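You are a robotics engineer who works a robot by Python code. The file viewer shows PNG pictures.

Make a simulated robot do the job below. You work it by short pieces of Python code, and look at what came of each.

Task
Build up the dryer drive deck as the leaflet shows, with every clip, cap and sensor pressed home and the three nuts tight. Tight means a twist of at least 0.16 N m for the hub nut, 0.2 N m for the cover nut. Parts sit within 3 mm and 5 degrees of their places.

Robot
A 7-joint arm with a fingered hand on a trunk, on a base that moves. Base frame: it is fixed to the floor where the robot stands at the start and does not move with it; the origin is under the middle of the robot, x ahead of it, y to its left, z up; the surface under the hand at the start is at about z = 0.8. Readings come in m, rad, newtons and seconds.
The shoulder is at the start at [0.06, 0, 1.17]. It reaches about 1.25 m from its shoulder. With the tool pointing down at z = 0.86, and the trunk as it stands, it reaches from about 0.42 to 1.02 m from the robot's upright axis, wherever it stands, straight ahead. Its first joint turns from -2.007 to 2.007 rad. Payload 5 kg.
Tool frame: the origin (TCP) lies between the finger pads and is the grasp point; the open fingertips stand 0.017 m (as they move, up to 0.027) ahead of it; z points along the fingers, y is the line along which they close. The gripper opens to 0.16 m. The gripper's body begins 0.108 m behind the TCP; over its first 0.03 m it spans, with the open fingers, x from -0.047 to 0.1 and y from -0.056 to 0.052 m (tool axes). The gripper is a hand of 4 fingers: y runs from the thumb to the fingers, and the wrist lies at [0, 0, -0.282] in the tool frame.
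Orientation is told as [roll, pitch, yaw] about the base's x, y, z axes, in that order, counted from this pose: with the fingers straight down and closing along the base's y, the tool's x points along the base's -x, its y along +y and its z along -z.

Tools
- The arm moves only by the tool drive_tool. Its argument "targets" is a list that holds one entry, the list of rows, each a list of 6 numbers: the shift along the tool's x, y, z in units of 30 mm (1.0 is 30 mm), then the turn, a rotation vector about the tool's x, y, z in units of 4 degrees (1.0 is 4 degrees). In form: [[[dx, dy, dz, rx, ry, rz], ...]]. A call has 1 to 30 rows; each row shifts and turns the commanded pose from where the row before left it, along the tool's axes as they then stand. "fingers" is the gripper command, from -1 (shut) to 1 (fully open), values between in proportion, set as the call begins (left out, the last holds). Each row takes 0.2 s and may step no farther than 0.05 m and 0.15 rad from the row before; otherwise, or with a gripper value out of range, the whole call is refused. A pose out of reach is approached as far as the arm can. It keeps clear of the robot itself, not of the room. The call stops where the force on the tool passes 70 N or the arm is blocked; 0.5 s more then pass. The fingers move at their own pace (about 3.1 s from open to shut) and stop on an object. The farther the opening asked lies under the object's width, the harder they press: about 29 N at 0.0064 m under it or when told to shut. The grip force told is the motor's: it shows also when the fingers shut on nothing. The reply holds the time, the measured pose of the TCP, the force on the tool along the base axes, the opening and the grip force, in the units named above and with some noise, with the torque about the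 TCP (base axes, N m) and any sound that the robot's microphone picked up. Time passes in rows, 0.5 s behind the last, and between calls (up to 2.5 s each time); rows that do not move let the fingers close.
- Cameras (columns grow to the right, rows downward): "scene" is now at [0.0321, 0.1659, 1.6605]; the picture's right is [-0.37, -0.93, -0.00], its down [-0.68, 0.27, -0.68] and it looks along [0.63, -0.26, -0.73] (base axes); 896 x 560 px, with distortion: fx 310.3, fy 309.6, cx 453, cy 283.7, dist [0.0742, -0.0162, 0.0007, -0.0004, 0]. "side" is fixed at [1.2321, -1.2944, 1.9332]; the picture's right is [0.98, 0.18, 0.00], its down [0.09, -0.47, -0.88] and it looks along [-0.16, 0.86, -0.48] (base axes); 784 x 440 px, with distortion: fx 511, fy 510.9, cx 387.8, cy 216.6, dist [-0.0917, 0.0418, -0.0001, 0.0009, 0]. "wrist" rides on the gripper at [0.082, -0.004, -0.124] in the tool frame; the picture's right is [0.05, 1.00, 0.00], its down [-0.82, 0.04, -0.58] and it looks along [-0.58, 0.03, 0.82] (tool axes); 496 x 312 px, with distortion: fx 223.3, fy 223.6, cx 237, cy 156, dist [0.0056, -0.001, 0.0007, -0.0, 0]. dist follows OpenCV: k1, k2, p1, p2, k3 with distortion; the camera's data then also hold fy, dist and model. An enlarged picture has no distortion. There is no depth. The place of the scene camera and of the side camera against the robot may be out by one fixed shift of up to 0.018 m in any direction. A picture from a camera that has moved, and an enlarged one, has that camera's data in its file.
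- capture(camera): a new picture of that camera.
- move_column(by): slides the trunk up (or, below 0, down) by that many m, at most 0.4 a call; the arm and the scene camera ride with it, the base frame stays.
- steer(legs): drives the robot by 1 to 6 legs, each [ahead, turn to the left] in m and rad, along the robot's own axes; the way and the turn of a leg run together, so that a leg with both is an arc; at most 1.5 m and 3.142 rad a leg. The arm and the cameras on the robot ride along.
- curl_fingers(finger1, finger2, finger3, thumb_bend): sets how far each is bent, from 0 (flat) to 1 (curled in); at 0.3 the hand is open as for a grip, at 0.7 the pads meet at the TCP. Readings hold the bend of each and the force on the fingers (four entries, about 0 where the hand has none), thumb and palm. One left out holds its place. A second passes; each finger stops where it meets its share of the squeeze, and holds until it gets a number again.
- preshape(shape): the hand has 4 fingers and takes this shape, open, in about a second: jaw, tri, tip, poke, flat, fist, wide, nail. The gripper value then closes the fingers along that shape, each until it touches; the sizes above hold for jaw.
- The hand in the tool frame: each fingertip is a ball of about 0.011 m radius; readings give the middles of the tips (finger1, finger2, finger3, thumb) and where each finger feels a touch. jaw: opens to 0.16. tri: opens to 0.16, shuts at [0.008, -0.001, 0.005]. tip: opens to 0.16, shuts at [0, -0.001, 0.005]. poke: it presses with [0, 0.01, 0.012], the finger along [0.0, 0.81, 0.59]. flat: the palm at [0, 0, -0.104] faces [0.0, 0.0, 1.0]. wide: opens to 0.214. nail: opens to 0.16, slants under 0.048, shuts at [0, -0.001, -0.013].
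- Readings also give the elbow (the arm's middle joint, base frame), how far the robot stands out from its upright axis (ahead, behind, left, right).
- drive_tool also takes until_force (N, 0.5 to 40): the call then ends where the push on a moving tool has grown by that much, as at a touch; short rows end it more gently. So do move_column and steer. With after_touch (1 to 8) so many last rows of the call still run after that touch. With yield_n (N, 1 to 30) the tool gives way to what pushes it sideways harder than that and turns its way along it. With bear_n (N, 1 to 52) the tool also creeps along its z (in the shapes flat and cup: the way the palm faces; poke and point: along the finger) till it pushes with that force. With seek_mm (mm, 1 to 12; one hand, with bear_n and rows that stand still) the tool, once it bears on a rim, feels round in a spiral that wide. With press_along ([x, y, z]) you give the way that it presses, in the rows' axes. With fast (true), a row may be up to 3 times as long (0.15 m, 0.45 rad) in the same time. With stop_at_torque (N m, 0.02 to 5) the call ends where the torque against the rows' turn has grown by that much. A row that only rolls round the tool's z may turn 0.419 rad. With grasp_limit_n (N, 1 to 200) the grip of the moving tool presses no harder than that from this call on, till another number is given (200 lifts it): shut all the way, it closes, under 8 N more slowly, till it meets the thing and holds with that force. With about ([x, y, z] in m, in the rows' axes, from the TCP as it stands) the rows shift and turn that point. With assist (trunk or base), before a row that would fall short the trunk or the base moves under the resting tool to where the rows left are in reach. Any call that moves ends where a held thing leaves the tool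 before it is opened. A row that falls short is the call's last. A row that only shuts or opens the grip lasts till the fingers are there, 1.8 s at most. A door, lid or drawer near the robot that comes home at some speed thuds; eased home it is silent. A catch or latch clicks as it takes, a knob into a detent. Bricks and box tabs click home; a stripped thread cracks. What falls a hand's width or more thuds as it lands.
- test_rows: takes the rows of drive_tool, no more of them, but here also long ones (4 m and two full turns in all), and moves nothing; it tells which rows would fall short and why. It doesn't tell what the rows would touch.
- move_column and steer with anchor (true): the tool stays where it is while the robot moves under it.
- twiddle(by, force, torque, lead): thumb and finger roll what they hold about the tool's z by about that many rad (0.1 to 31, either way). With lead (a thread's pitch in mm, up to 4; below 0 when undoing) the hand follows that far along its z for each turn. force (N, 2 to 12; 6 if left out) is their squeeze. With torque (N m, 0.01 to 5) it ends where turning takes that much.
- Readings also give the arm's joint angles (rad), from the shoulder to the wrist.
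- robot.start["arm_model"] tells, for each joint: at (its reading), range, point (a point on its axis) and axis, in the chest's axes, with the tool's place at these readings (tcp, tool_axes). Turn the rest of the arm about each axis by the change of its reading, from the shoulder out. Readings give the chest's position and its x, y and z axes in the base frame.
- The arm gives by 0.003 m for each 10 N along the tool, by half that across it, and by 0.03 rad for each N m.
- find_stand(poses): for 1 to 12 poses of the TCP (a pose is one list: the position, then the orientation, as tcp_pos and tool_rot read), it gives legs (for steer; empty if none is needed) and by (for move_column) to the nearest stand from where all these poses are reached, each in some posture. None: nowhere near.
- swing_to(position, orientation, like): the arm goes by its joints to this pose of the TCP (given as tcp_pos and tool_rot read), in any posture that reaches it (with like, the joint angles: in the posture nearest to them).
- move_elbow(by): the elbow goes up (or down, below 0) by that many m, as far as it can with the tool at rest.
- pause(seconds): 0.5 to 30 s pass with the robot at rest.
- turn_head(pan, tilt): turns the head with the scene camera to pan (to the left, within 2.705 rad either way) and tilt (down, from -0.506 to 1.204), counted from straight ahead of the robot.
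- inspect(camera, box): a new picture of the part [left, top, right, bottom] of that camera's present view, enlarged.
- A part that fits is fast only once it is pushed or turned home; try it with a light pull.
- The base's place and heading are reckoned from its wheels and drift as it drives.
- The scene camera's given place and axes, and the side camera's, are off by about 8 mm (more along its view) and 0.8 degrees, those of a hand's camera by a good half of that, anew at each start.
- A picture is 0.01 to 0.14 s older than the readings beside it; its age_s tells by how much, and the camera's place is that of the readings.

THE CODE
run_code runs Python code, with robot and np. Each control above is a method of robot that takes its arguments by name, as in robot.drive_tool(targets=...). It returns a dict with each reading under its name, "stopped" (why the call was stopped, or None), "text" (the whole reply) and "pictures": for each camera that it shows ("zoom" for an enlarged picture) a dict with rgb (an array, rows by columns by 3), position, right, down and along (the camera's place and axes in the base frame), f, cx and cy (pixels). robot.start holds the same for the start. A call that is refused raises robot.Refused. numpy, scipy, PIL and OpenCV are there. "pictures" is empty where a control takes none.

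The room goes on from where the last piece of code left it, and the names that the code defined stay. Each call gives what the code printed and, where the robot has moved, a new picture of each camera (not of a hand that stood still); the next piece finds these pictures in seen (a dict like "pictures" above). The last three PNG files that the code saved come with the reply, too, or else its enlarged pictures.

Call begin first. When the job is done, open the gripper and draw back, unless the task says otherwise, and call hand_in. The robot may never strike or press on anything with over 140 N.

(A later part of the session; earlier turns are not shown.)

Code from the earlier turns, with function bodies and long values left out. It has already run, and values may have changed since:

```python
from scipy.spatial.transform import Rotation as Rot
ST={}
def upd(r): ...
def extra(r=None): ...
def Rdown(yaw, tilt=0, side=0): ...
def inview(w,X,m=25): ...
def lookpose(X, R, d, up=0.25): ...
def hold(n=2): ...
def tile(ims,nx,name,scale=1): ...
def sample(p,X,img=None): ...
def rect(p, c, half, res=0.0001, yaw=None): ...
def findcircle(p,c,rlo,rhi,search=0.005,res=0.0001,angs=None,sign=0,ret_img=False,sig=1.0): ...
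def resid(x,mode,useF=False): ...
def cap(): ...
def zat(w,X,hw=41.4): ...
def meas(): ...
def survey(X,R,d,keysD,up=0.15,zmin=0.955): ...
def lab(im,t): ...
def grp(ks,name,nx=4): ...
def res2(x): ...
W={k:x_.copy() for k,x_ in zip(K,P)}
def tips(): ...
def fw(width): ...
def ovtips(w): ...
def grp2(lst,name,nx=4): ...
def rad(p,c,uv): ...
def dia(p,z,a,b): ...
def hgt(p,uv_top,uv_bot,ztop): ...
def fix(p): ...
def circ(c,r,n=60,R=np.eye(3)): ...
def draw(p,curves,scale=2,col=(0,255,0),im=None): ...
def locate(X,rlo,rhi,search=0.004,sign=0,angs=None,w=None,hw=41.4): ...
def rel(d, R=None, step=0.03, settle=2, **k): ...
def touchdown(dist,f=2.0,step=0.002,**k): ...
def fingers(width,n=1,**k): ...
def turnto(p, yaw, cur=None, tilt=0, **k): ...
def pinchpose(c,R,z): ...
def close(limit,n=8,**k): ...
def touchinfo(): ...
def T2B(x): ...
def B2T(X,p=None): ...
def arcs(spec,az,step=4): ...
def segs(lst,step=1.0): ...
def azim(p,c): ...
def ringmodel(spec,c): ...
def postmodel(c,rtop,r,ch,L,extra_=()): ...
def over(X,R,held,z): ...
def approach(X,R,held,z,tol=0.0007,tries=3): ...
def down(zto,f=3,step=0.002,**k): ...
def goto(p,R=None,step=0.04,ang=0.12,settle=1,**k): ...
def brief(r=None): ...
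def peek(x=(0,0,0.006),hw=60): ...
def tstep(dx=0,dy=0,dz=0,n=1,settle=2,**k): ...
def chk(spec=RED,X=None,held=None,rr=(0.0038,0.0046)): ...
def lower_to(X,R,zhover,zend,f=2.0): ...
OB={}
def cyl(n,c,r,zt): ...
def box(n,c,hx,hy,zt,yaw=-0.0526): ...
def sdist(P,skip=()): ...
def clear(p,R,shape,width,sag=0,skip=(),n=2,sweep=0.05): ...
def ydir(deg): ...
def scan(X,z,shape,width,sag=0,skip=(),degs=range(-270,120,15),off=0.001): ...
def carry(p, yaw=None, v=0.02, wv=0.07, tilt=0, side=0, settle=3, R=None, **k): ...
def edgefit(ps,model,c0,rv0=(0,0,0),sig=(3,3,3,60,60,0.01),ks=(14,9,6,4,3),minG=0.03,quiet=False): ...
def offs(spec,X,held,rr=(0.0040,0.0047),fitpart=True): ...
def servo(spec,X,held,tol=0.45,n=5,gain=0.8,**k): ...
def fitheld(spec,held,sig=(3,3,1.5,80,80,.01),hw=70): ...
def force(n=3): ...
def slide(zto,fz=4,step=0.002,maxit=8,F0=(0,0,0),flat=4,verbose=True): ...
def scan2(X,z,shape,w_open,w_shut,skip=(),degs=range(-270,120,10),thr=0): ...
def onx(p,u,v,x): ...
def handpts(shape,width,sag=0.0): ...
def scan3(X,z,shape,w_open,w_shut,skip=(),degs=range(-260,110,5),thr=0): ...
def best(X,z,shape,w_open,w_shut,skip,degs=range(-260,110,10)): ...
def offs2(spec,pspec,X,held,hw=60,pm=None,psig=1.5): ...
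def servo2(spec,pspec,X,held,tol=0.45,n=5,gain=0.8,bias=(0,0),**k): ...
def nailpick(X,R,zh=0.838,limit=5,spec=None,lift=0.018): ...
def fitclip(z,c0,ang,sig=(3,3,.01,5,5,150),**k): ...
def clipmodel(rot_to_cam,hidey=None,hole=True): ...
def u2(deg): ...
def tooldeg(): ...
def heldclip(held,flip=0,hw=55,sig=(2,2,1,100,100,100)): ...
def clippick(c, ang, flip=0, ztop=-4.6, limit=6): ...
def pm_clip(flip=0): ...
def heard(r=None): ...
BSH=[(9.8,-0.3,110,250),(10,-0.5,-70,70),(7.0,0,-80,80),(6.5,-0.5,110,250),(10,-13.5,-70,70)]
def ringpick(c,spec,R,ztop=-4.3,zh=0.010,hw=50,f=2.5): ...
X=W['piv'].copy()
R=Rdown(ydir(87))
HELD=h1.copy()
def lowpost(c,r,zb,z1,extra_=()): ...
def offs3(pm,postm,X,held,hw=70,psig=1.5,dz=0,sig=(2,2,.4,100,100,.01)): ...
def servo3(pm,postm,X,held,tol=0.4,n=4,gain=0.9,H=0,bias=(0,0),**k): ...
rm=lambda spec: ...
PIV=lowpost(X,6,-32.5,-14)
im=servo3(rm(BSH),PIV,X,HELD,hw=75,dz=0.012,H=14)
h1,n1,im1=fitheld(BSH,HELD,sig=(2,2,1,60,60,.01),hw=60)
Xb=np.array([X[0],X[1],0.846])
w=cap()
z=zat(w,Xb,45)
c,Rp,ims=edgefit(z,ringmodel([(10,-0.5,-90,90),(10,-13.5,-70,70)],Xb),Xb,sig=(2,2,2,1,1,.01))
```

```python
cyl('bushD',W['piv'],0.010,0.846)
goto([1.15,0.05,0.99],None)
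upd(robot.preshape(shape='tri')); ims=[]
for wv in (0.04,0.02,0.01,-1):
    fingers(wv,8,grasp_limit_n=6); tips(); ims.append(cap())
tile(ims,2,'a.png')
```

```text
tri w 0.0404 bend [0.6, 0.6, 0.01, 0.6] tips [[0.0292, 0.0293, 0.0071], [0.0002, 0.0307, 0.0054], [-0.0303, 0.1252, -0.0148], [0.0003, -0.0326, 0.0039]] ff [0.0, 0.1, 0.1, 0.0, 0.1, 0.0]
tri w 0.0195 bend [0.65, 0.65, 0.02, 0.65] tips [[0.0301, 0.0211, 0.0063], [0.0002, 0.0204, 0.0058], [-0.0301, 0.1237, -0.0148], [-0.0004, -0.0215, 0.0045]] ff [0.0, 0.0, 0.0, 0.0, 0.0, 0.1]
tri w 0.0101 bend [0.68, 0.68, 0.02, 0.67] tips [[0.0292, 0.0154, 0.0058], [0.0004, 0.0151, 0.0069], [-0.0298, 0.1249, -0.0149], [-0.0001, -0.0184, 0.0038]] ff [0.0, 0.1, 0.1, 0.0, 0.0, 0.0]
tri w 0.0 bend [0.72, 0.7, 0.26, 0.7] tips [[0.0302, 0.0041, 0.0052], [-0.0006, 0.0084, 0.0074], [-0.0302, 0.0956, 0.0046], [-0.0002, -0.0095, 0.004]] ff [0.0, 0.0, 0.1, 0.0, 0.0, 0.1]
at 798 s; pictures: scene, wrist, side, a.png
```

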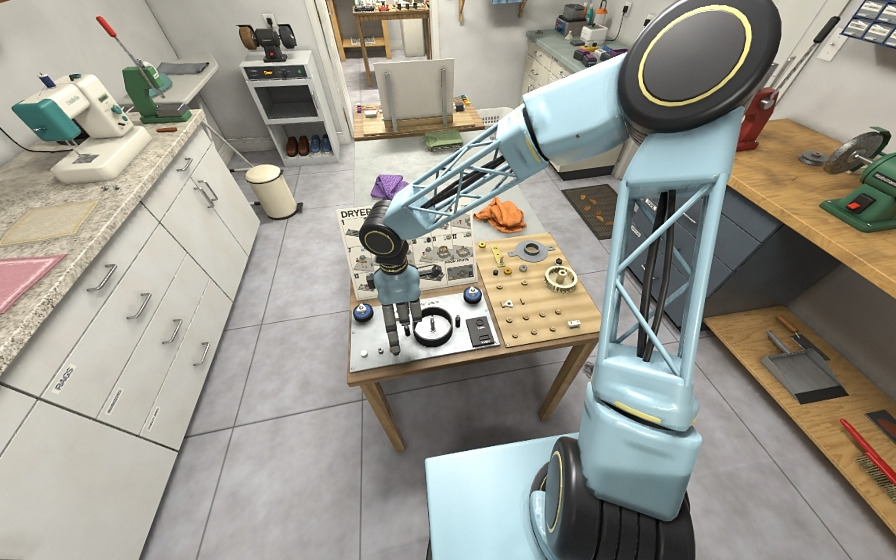

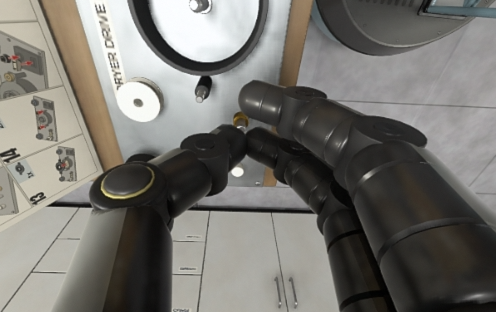

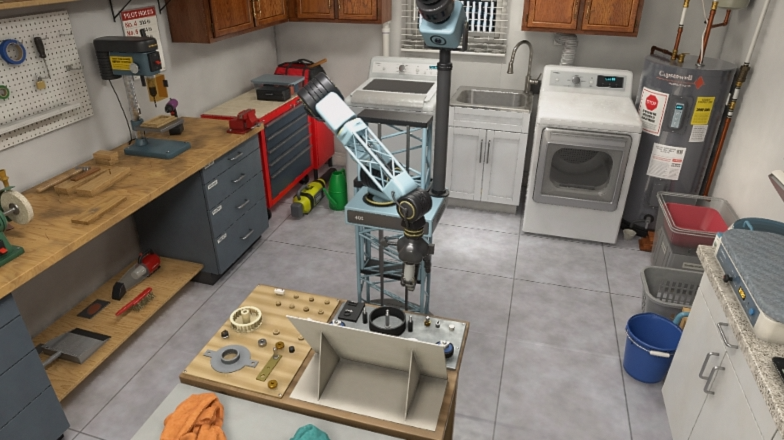

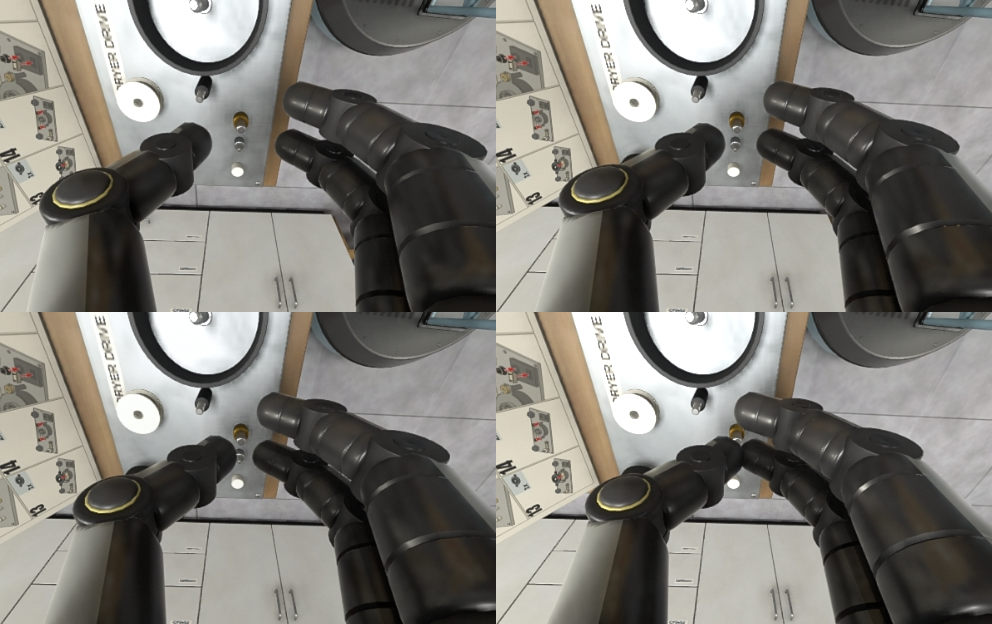

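```python
fingers(0.03,4); upd(robot.preshape(shape='tip')); fingers(0.03,9,grasp_limit_n=15); tips()
R=Rdown(ydir(85.4))
turnto([0.82,-0.02,0.98],ydir(85.4)); goto([0.80,-0.20,0.96],R,step=0.03); goto([0.815,-0.25,0.90],R,step=0.015,settle=3,until_force=5); brief()
w=cap(); zA=zat(w,np.array([0.774,-0.25,0.834]),120)
aH=W['armH'].copy(); ang=np.arctan2(*(W['armAx']-W['armH'])[[1,0]]); print(np.degrees(ang),np.linalg.norm((W['armAx']-W['armH'])[:2]),np.linalg.norm((W['armS']-W['armH'])[:2]))
def armmodel(p,c,ang,hw=14,x0=-14,x1=96,axle=True,holes=True,xs=None):
    l=[((x0,-hw,0),(x1,-hw,0)),((x0,hw,0),(x1,hw,0)),((x0,-hw,0),(x0,hw,0)),((x1,-hw,0),(x1,hw,0))]
    P,T=segs(l,1.0); L=[(P,T)]
    if holes: L+=[arcs([(6.65,0,0,356)],0,6),arcs([(3.7,0,0,356,35,0)],0,10)]
    if axle: L+=[arcs([(3.6,37,0,356,82,0)],0,10)]
    P=np.vstack([a for a,b in L]); T=np.vstack([b for a,b in L]); return P,T
c,Rp,ims=edgefit(zA,armmodel(zA,aH,ang),aH,rv0=(0,0,ang),sig=(3,3,.5,2,2,30)); tile(ims,1,'a.png')
```

```text
tip w 0.0305 bend [0.06, 0.63, 0.02, 0.62] tips [[0.0302, 0.1181, -0.0089], [-0.0007, 0.025, 0.0062], [-0.03, 0.1238, -0.0148], [-0.0003, -0.0279, 0.0038]] ff [0.0, 0.0, 0.1, 0.0, 0.0, 0.1]
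t 813.4 p [ 0.8156 -0.251   0.8992] rot [-0.005 -0.001 -0.077] F [ 0.  -0.8 -0.1] T [-0.01 -0.02  0.  ] w 0.0305 g 0.0 stop 
85.42551752350123 0.08198996351192642 0.035141337744343984
fit c [ 0.7711 -0.2914  0.8329] d [-0.2  -1.59 -0.76] rot deg [-0.02  0.04 85.32] inl 0.84
at 813 s; pictures: scene, wrist, side, a.png
```

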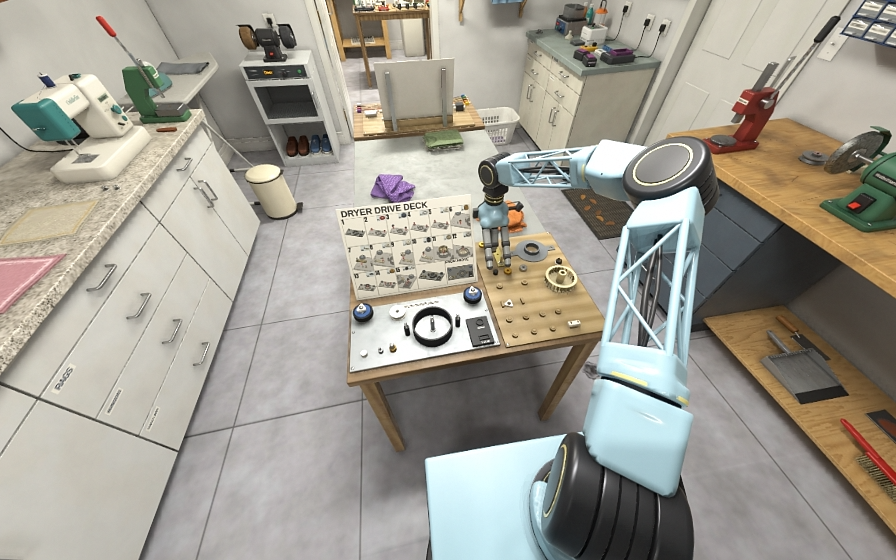

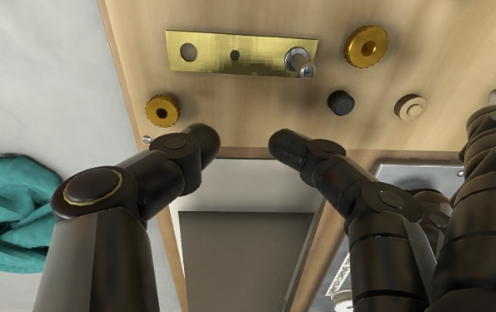

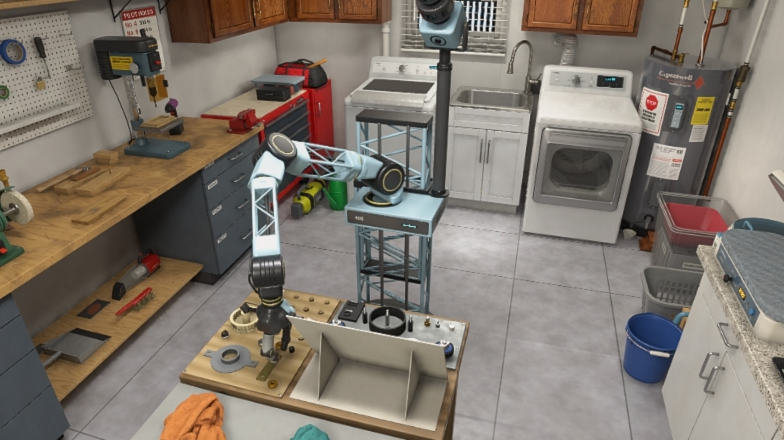

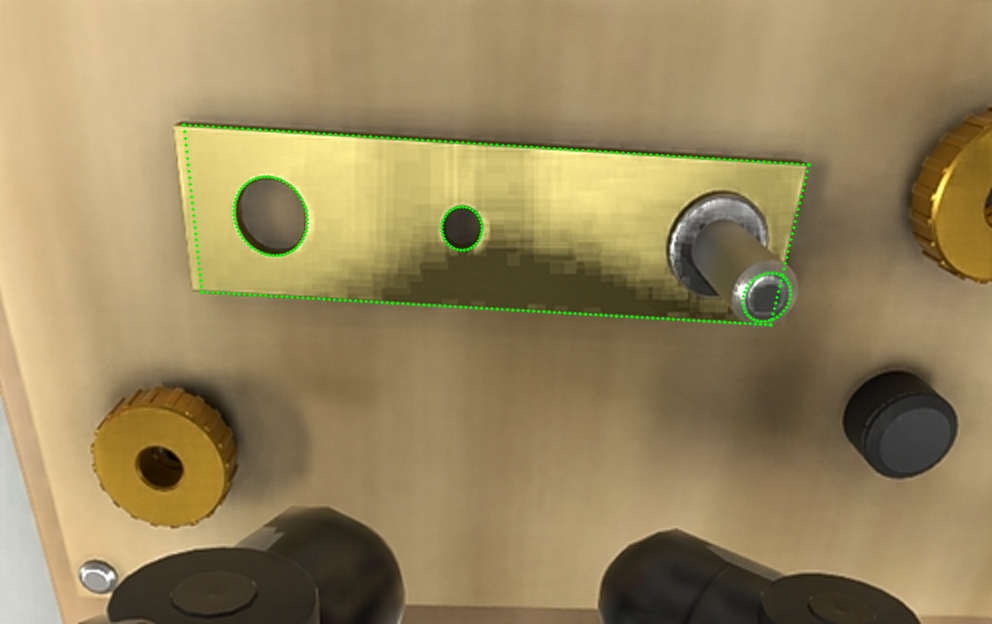

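```python
def armmodel(hw=14,x0=-16,x1=96,ends=(1,1),holes=(1,1),axle=True,xr=None,sides=(1,1)):
    xa,xb=xr or (x0,x1); l=[]
    if sides[0]: l+=[((xa,-hw,0),(xb,-hw,0))]
    if sides[1]: l+=[((xa,hw,0),(xb,hw,0))]
    if ends[0]: l+=[((x0,-hw,0),(x0,hw,0))]
    if ends[1]: l+=[((x1,-hw,0),(x1,hw,0))]
    L=[segs(l,1.0)]
    if holes[0]: L+=[arcs([(6.65,0,0,356)],0,6)]
    if holes[1]: L+=[arcs([(3.7,0,0,356,35,0)],0,10)]
    if axle: L+=[arcs([(3.6,38,0,356,82,0)],0,10)]
    return np.vstack([a for a,b in L]),np.vstack([b for a,b in L])
c,Rp,ims=edgefit(zA,armmodel(),c,rv0=(0,0,ang),sig=(3,3,.5,2,2,30)); aH=c.copy(); RA=Rp.copy()
Xa=aH+RA@np.array([0.082,0,0.038]); print(Xa)
fingers(0.022,3)
goto(pinchpose(Xa,R,0.895),R,step=0.015,settle=2)
lower_to(Xa,R,0.880,0.862,f=2.5); hold(2)
z=peek((0,-0.001,0),45); c2,Rp2,ims2=edgefit(z,postmodel(Xa,3.6,5,1.4,10),Xa,sig=(2,2,1,1,1,.01)); print(B2T(c2,z)*1e3)
tile(ims2,1,'a.png')
```

```text
fit c [ 0.7712 -0.2914  0.8322] d [ 0.11  0.04 -0.7 ] rot deg [-0.01  0.02 85.32] inl 0.91
[ 0.7779 -0.2096  0.8702]
t 820.7 p [ 0.7803 -0.2089  0.862 ] rot [ 0.007  0.006 -0.078] F [0.2 0.5 0.6] T [ 0.   -0.04  0.01] w 0.0233 g 0.1 stop 
[]
err [ 2.3 -0.3]
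fit c [ 0.7788 -0.2085  0.8695] d [ 0.87  1.09 -0.63] rot deg [-0.  0.  0.] inl 0.7
[ 1.5029  0.076  -7.3163]
at 821 s; pictures: scene, wrist, side, a.png
```

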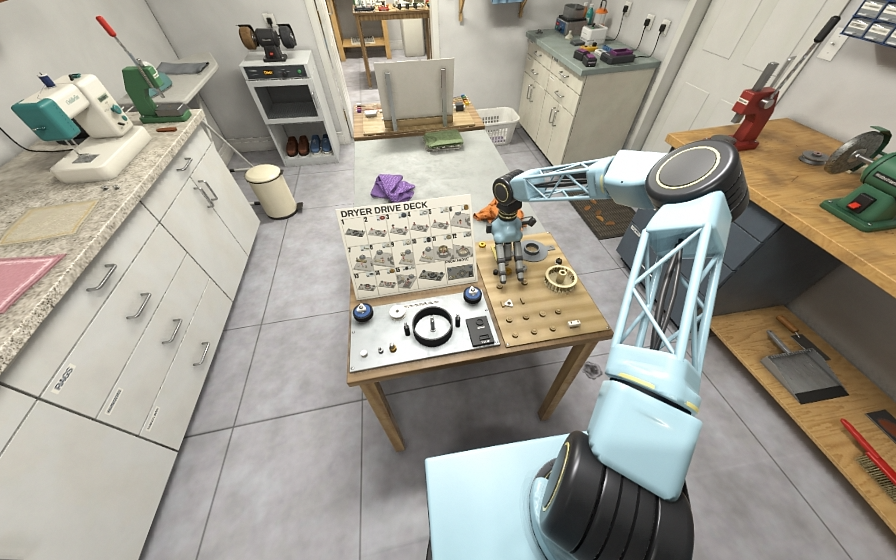

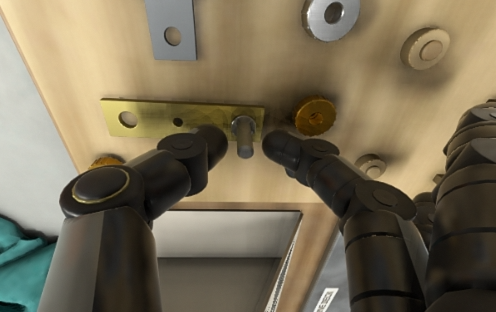

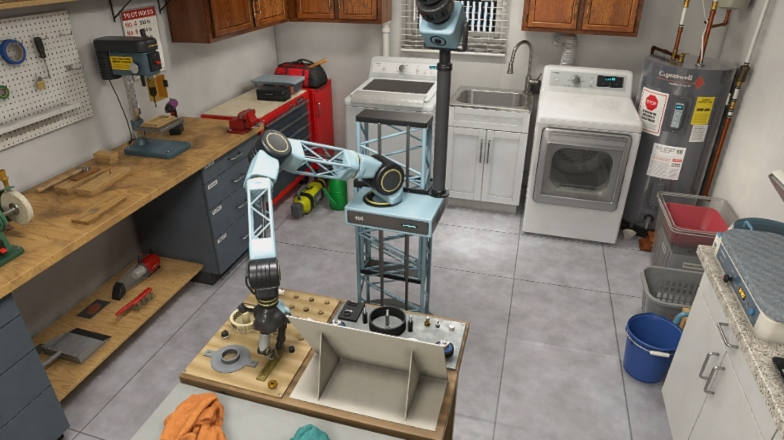

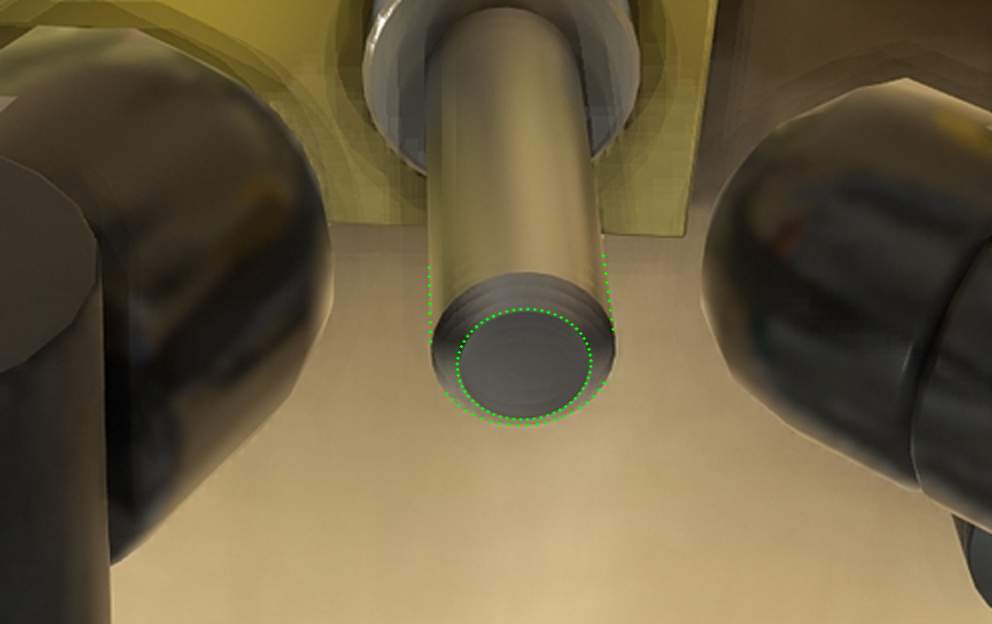

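```python
def heldarm(hH,Rh,hw=110,sig=(2,2,2,40,40,30),mdl=None,quiet=False):
    # hH: big-hole centre in the tool frame, Rh: arm axes in the tool frame
    z=peek(hH+Rh@np.array([0.04,0,0.008]),hw); c0=z['tcp']+z['Rt']@hH
    c,Rp,ims=edgefit(z,mdl or armmodel(xr=(-16,40),sides=(0,1),ends=(1,0)),c0,rv0=Rot.from_matrix(z['Rt']@Rh).as_rotvec(),sig=sig,quiet=True)
    hH=B2T(c,z); Rh=z['Rt'].T@Rp
    if not quiet: print('  hole',np.round(hH*1e3,1),'axle top',np.round((hH+Rh@[0.082,0,0.038])*1e3,1),'bearing',round(np.degrees(np.arctan2(Rp[1,0],Rp[0,0])),2),'pitch(axle end up)',round(np.degrees(Rp[2,0]),2),'roll',round(np.degrees(Rp[2,1]),2))
    return hH,Rh,ims[0],z
hH=B2T(aH); Rh=ST['R'].T@RA
for i in range(3):
    hH,Rh,im,z=heldarm(hH,Rh,sig=(2,2,1,2,2,10)); ax=(hH+Rh@[0.082,0,0.025])*1e3
    if abs(ax[0])<0.5: break
    tstep(ax[0]*0.9,(ax[1]+1)*0.7,0,settle=3); hH=B2T(aH)
r=upd(robot.pause(seconds=1.5)); Ft=np.array(r['ft_force']); print(Ft)
tile([im],1,'a.png')
```

```text
hole [  1.8 -82.5  29.1] axle top [ 1.9 -0.3 -8.3] bearing 85.48 pitch(axle end up) -0.07 roll 0.01
  hole [  0.4 -83.6  28.9] axle top [ 0.5 -1.3 -8.4] bearing 85.44 pitch(axle end up) -0.1 roll 0.0
[-0.1 -0.4  0. ]
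at 824 s; pictures: scene, wrist, side, a.png
```

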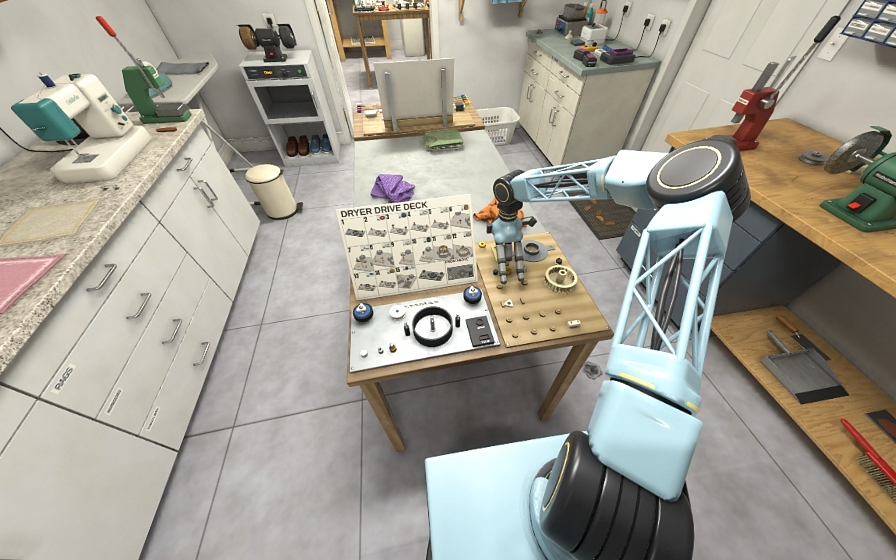

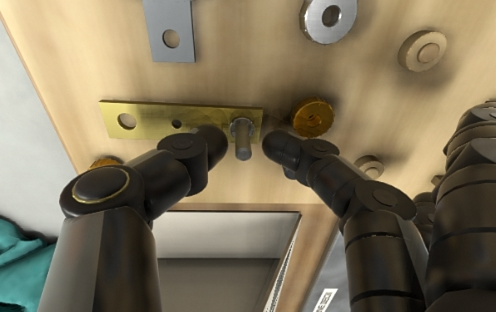

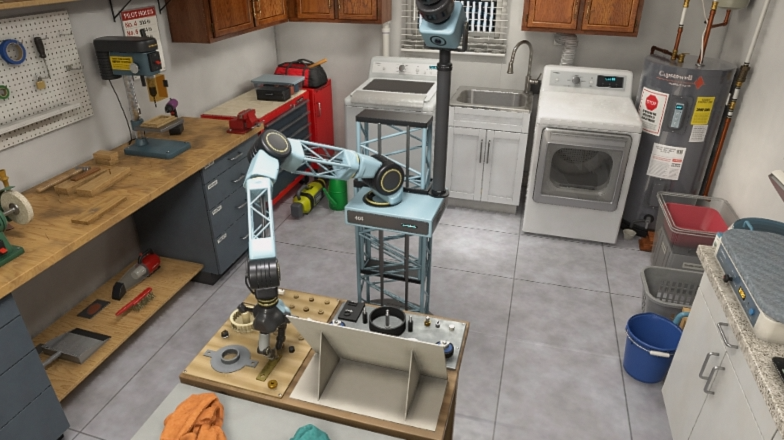

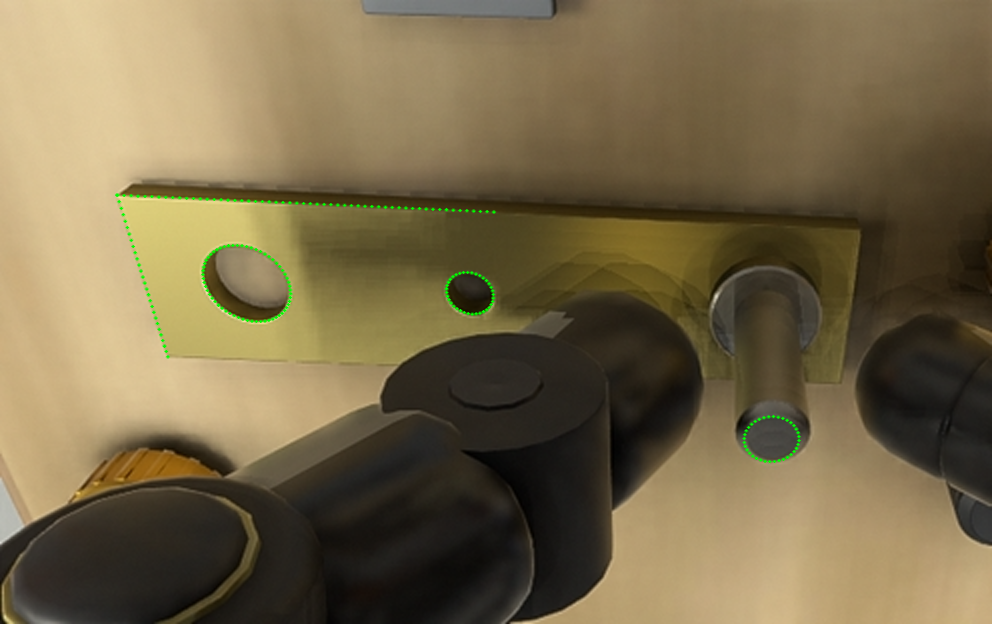

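```python
MA=armmodel(xr=(-16,92),sides=(0,1),ends=(1,0))
close(6,7); close(15,4); brief(); tips(); touchinfo()
hH,Rh,im0,z=heldarm(hH,Rh,mdl=MA)
carry(ST['p']+[0,0,0.004],v=0.002); hH,Rh,im1,z=heldarm(hH,Rh,mdl=MA,sig=(3,3,4,60,60,30))
carry(ST['p']+[0,0,0.005],v=0.002); hH,Rh,im1,z=heldarm(hH,Rh,mdl=MA,sig=(3,3,4,60,60,30))
r=upd(robot.pause(seconds=2)); print(np.array(r['ft_force'])-Ft); hH,Rh,im2,z=heldarm(hH,Rh,mdl=MA,sig=(3,3,4,60,60,30)); tips(); touchinfo()
tile([im0,im2],1,'a.png')
```

```text
t 827.3 p [ 0.7785 -0.2087  0.8623] rot [ 0.007  0.006 -0.078] F [-0.2 -0.5  0.2] T [0.02 0.01 0.01] w 0.0062 g 15.7 stop 
tip w 0.0062 bend [0.27, 0.7, 0.26, 0.68] tips [[0.0299, 0.0948, 0.0044], [0.0001, 0.0121, 0.0061], [-0.0297, 0.0951, 0.0036], [0.0001, -0.0153, 0.0045]] ff [0.0, 13.1, 0.1, 0.1, 13.2, 0.1]
['touch: [-, [-0.0003, 0.0029, 0.0062], -, [-0.0003, -0.0064, 0.0035]]']
  hole [  0.2 -83.2  28.9] axle top [-0.5 -0.2 -7. ] bearing 85.03 pitch(axle end up) -1.07 roll 0.31
  hole [  1.1 -81.9  29.5] axle top [  2.   -0.8 -10.5] bearing 86.82 pitch(axle end up) 1.91 roll 1.69
  hole [  4.2 -79.8  25.3] axle top [  8.5  -1.3 -19.2] bearing 86.93 pitch(axle end up) 5.23 roll -3.21
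[ 0.  -0.1 -1.2]
  hole [  4.7 -79.1  23.9] axle top [ 10.9  -1.3 -21.7] bearing 87.23 pitch(axle end up) 6.04 roll -5.58
tip w 0.0063 bend [0.27, 0.7, 0.26, 0.68] tips [[0.0298, 0.0942, 0.0037], [0.0001, 0.0121, 0.0061], [-0.0298, 0.0947, 0.0048], [0.0001, -0.0153, 0.0045]] ff [0.0, 13.4, 0.0, 0.0, 13.7, 0.0]
['touch: [-, [-0.0001, 0.0039, 0.006], -, [-0.0002, -0.0051, 0.0034]]']
at 832 s; pictures: scene, wrist, side, a.png
```

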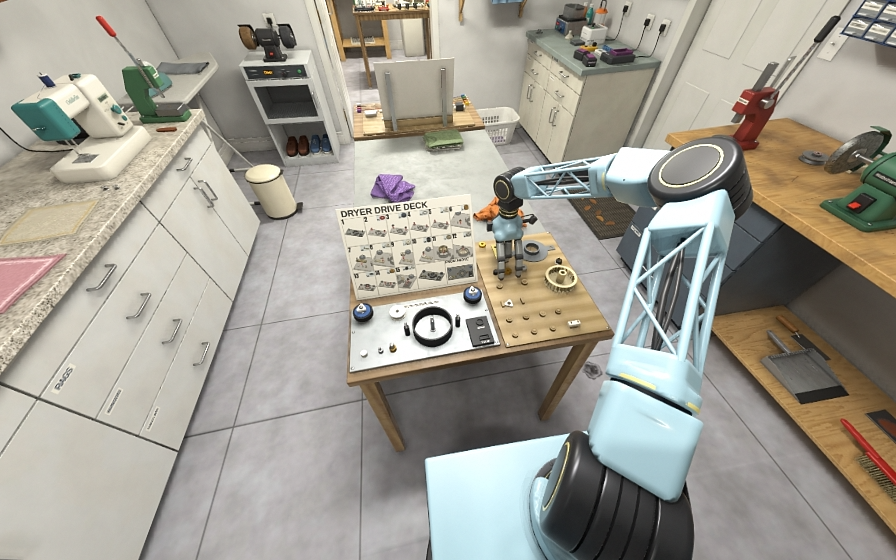

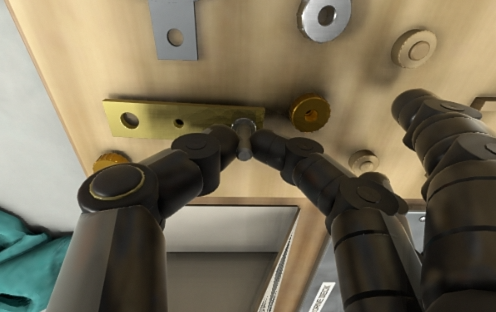

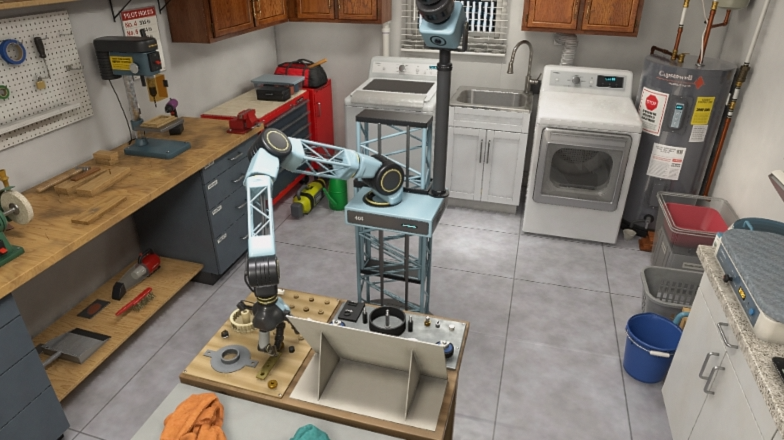

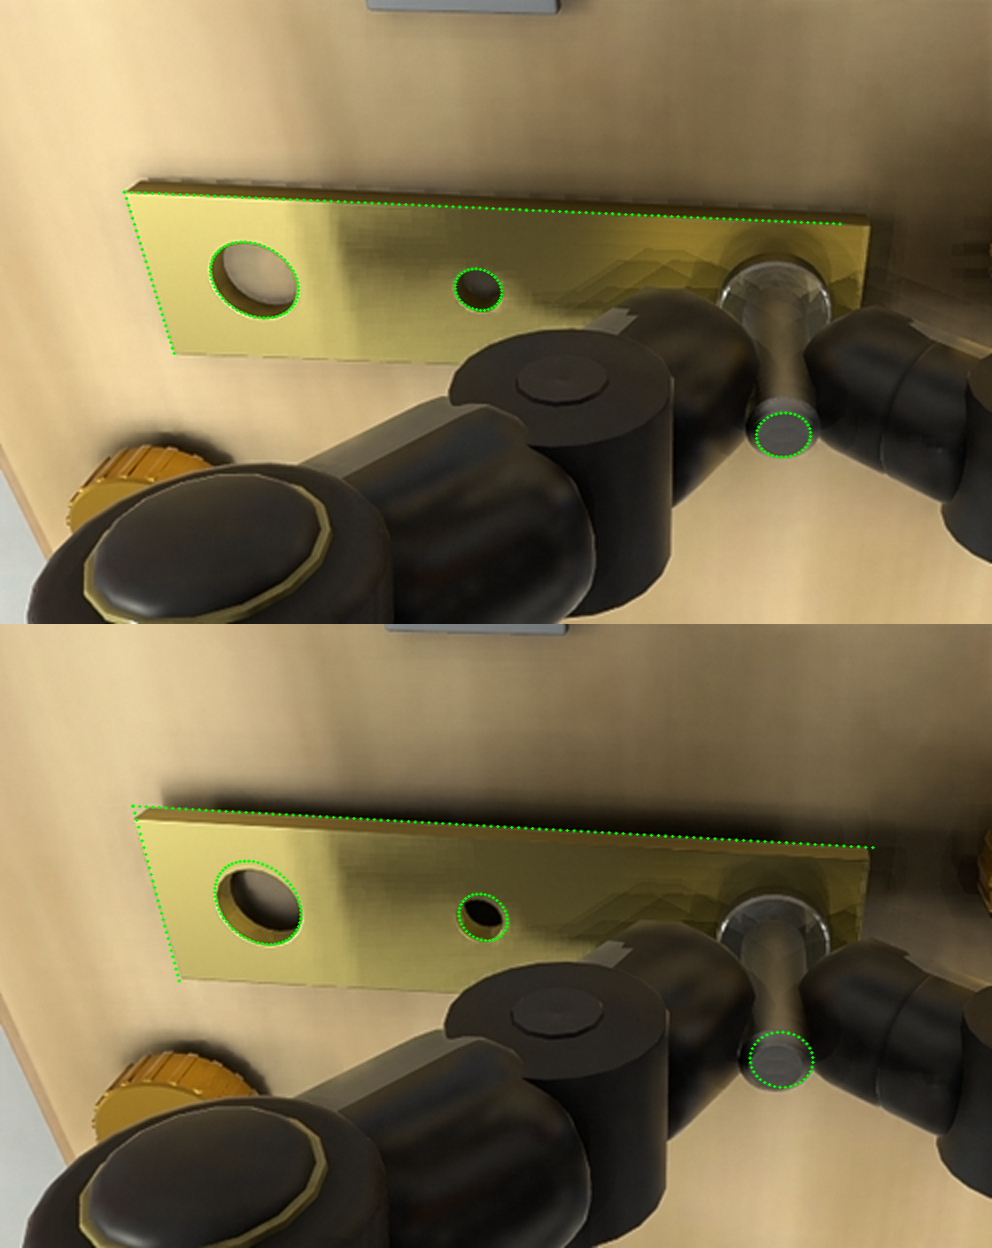

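```python
GP=np.array([0.082,0,0.026])
def armM(th=4.0):
    L=[segs([((-16,14,0),(92,14,0)),((-16,14,-th),(92,14,-th)),((-16,-14,0),(-16,14,0)),((-16,-14,0),(15,-14,0)),((96,4,0),(96,14,0))],1.2),arcs([(6.65,0,0,356)],0,6),arcs([(3.7,0,0,356,35,0)],0,10),arcs([(3.6,38,0,356,82,0)],0,10)]
    return np.vstack([a for a,b in L])-GP,np.vstack([b for a,b in L])
def heldarm(hG,Rh,hw=105,sig=(.7,.7,1.5,40,40,30),ks=(6,4,3,2),z=None,quiet=False,mdl=None):
    z=z or peek(hG+Rh@np.array([-0.042,0,-0.018]),hw); c0=z['tcp']+z['Rt']@hG
    c,Rp,ims=edgefit(z,mdl or armM(),c0,rv0=Rot.from_matrix(z['Rt']@Rh).as_rotvec(),sig=sig,ks=ks,quiet=True)
    hG=B2T(c,z); Rh=z['Rt'].T@Rp
    if not quiet: print('  grip',np.round(hG*1e3,1),'hole',np.round((hG-Rh@GP)*1e3,1),'bearing',round(np.degrees(np.arctan2(Rp[1,0],Rp[0,0])),2),'pitch(axle end up)',round(np.degrees(Rp[2,0]),2),'roll',round(np.degrees(Rp[2,1]),2))
    return hG,Rh,ims[0],z
hG0=np.array([0,-0.0012,0.0036]); Rh0=ST['R'].T@RA
hG,Rh,im,z=heldarm(hG0,Rh0,ks=(10,6,4,3))
upd(robot.pause(seconds=3)); hG,Rh,im2,z=heldarm(hG,Rh)
tile([im,im2],1,'a.png')
```

```text
grip [ 0.3 -0.6  3.5] hole [  0.4 -82.3  30.6] bearing 85.38 pitch(axle end up) 1.23 roll 0.11
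  grip [ 0.5 -0.6  3.3] hole [  0.5 -82.2  30.5] bearing 85.45 pitch(axle end up) 1.34 roll 0.04
at 835 s; pictures: scene, wrist, side, a.png
```

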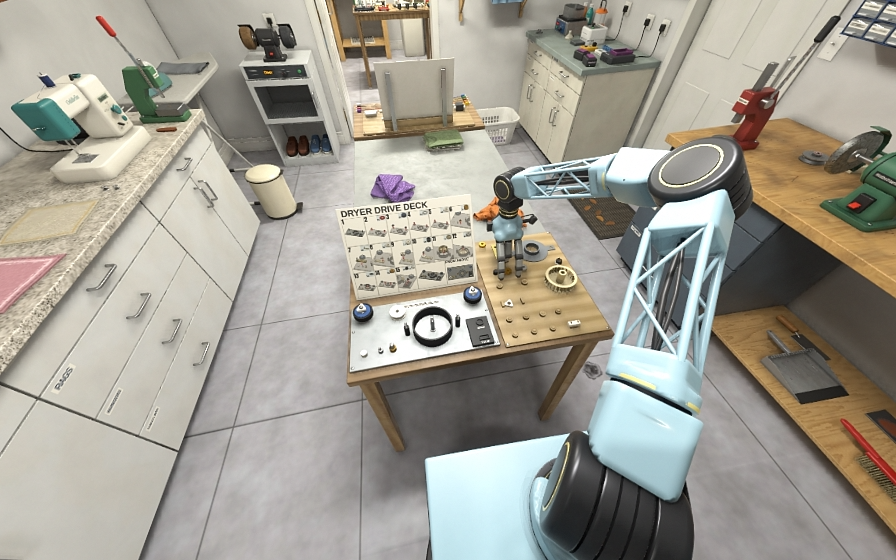

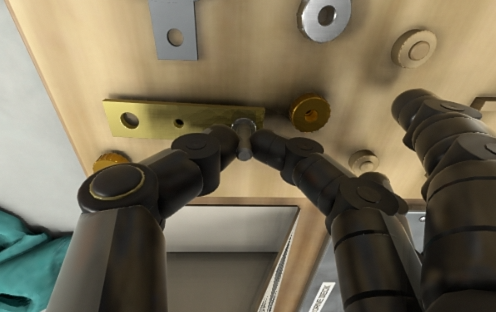

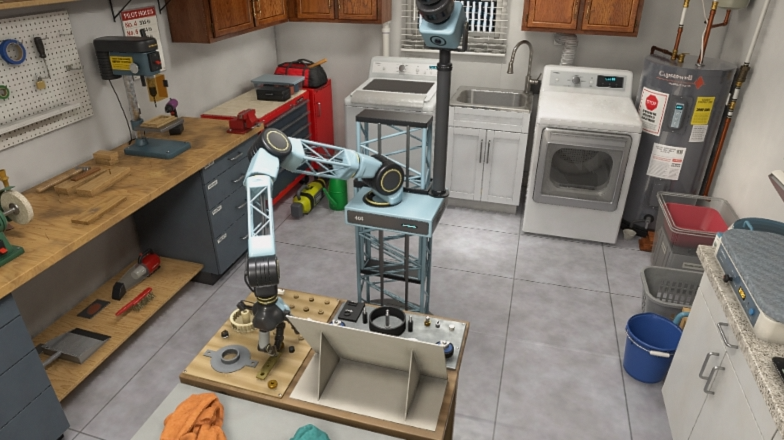

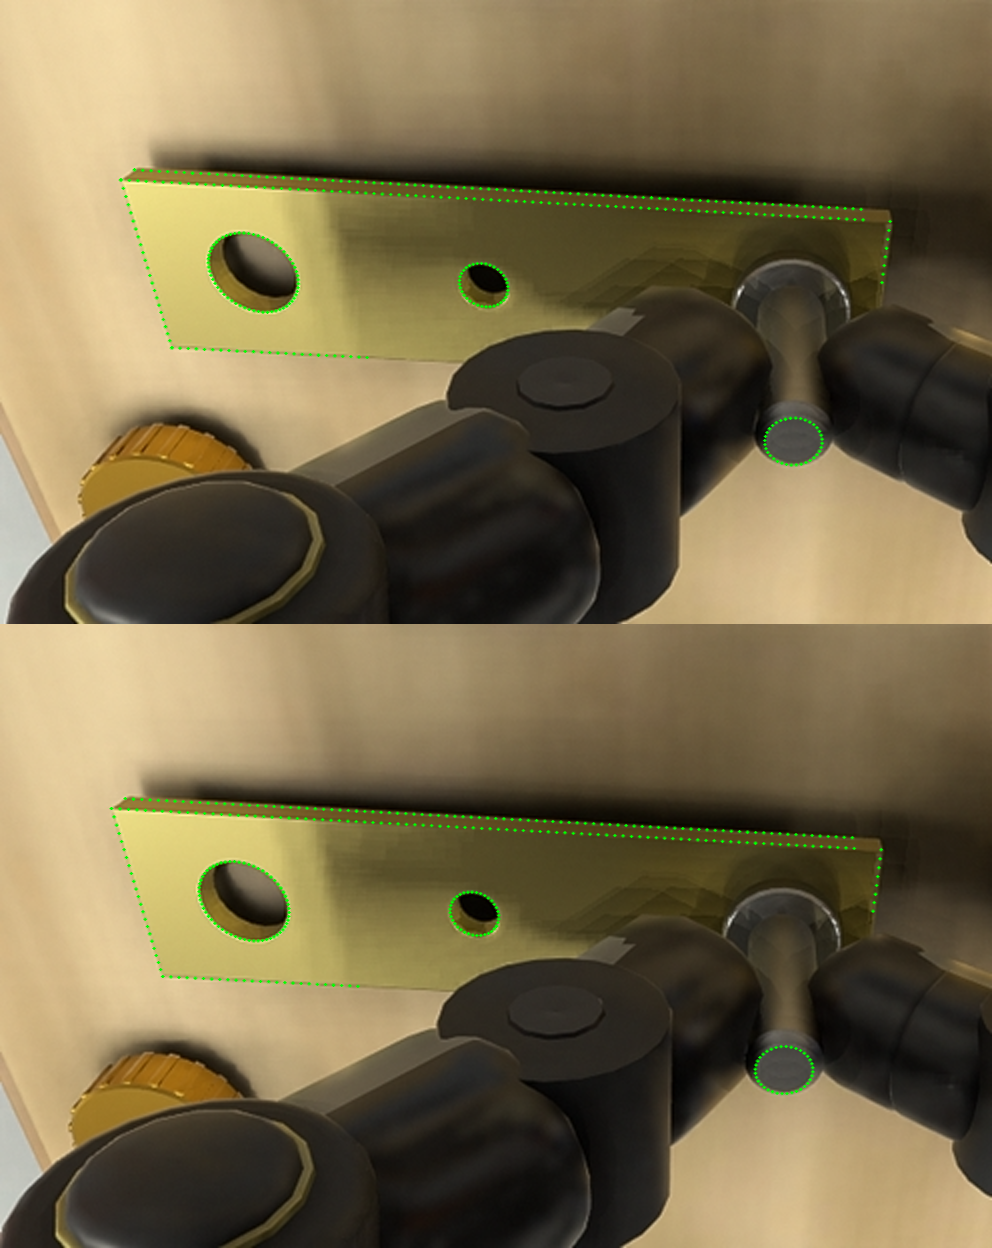

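```python
del OB['armPl'], OB['armAx']
carry([0.778,-0.20,0.93],v=0.006); hG,Rh,im,z=heldarm(hG,Rh)
carry([0.85,0.04,0.955],v=0.014); hG,Rh,im,z=heldarm(hG,Rh)
assert abs(hG[2]-0.0035)<0.002
carry([1.05,0.05,0.955],ydir(41),v=0.014,wv=0.05); hG,Rh,im,z=heldarm(hG,Rh)
assert abs(hG[2]-0.0035)<0.003
carry([1.2885,0.047,0.945],ydir(-3),v=0.014,wv=0.05); hG,Rh,im,z=heldarm(hG,Rh); brief()
tile([im],1,'a.png')
```

```text
grip [ 0.6 -0.4  3.1] hole [  0.7 -82.1  30. ] bearing 85.35 pitch(axle end up) 1.14 roll -0.12
  grip [ 0.7 -0.4  3.1] hole [  0.6 -82.   30.5] bearing 85.53 pitch(axle end up) 1.4 roll -0.02
  grip [ 0.6 -0.5  2.9] hole [  0.6 -81.9  30.8] bearing 41.15 pitch(axle end up) 1.41 roll 0.08
  grip [ 0.6 -0.4  3.1] hole [  0.6 -81.8  30.9] bearing -3.04 pitch(axle end up) 1.01 roll -0.19
t 858.0 p [1.2894 0.044  0.9428] rot [-0.005  0.    -1.623] F [-0.5 -0.4 -1.9] T [ 0.03 -0.03  0.02] w 0.0059 g 15.0 stop
at 858 s; pictures: scene, wrist, side, a.png
```

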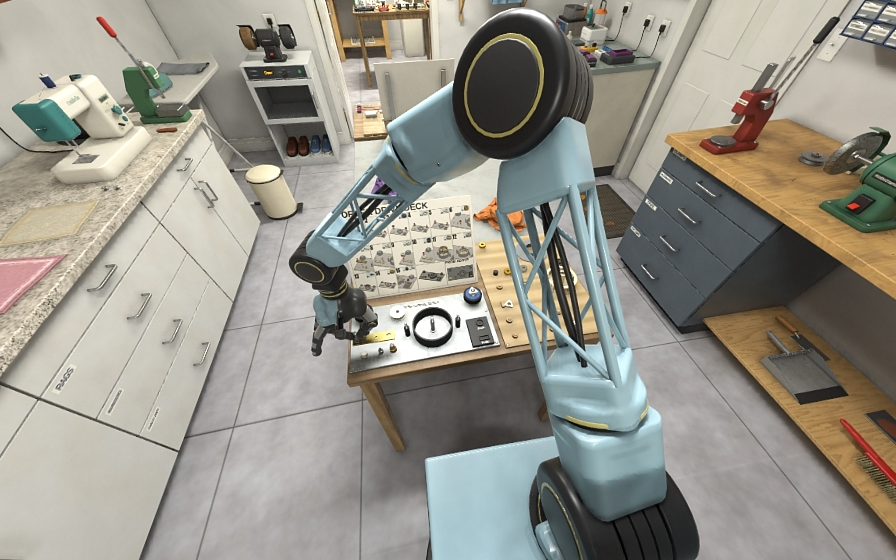

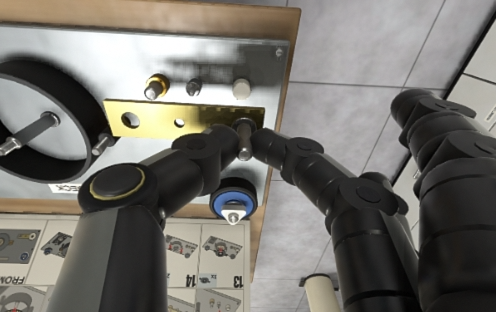

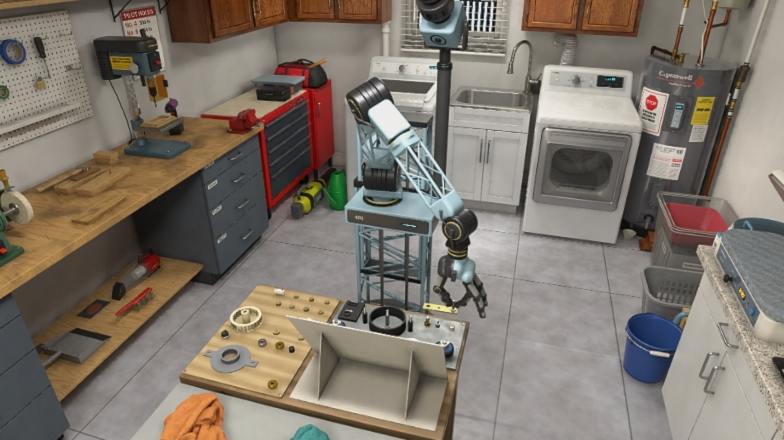

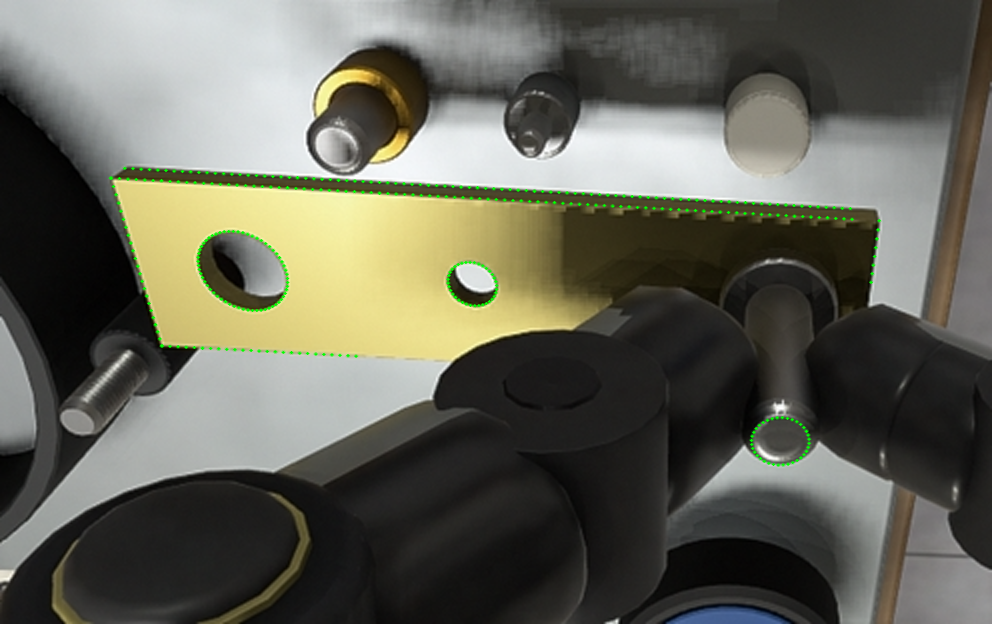

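```python
X=W['piv'].copy(); R=Rdown(ydir(-3.0))
hHole=hG-Rh@GP
carry(over(X,R,hHole,0.912),v=0.006); 
hG,Rh,im0,z=heldarm(hG,Rh); hHole=hG-Rh@GP
approach(X,R,hHole,0.9025)
hG,Rh,im,z=heldarm(hG,Rh); hHole=hG-Rh@GP
z2=peek(hHole+[0,0.017,0.008],48)
def postsdraw(z,dx=np.zeros(3)):
    return [circ(W['piv']+dx,0.0045),circ(W['piv']+dx-[0,0,0.0015],0.006),circ(W['piv']+dx-[0,0,0.032],0.010),circ(W['pin']+dx,0.002),circ(W['pin']+dx-[0,0,0.0255],0.006),circ(W['pad']+dx-[0,0,0.0137],0.008)]
tile([draw(z,postsdraw(z),im=im,col=(0,255,255)),draw(z2,postsdraw(z2),col=(0,255,255))],1,'a.png')
```

```text
grip [ 0.7 -0.4  3.1] hole [  0.6 -81.9  30.7] bearing -2.96 pitch(axle end up) 0.9 roll -0.06
approach err mm [-0.   0.6  0.7]
  grip [ 0.7 -0.4  3.1] hole [  0.7 -81.8  30.8] bearing -2.95 pitch(axle end up) 0.93 roll -0.01
at 862 s; pictures: scene, wrist, side, a.png
```

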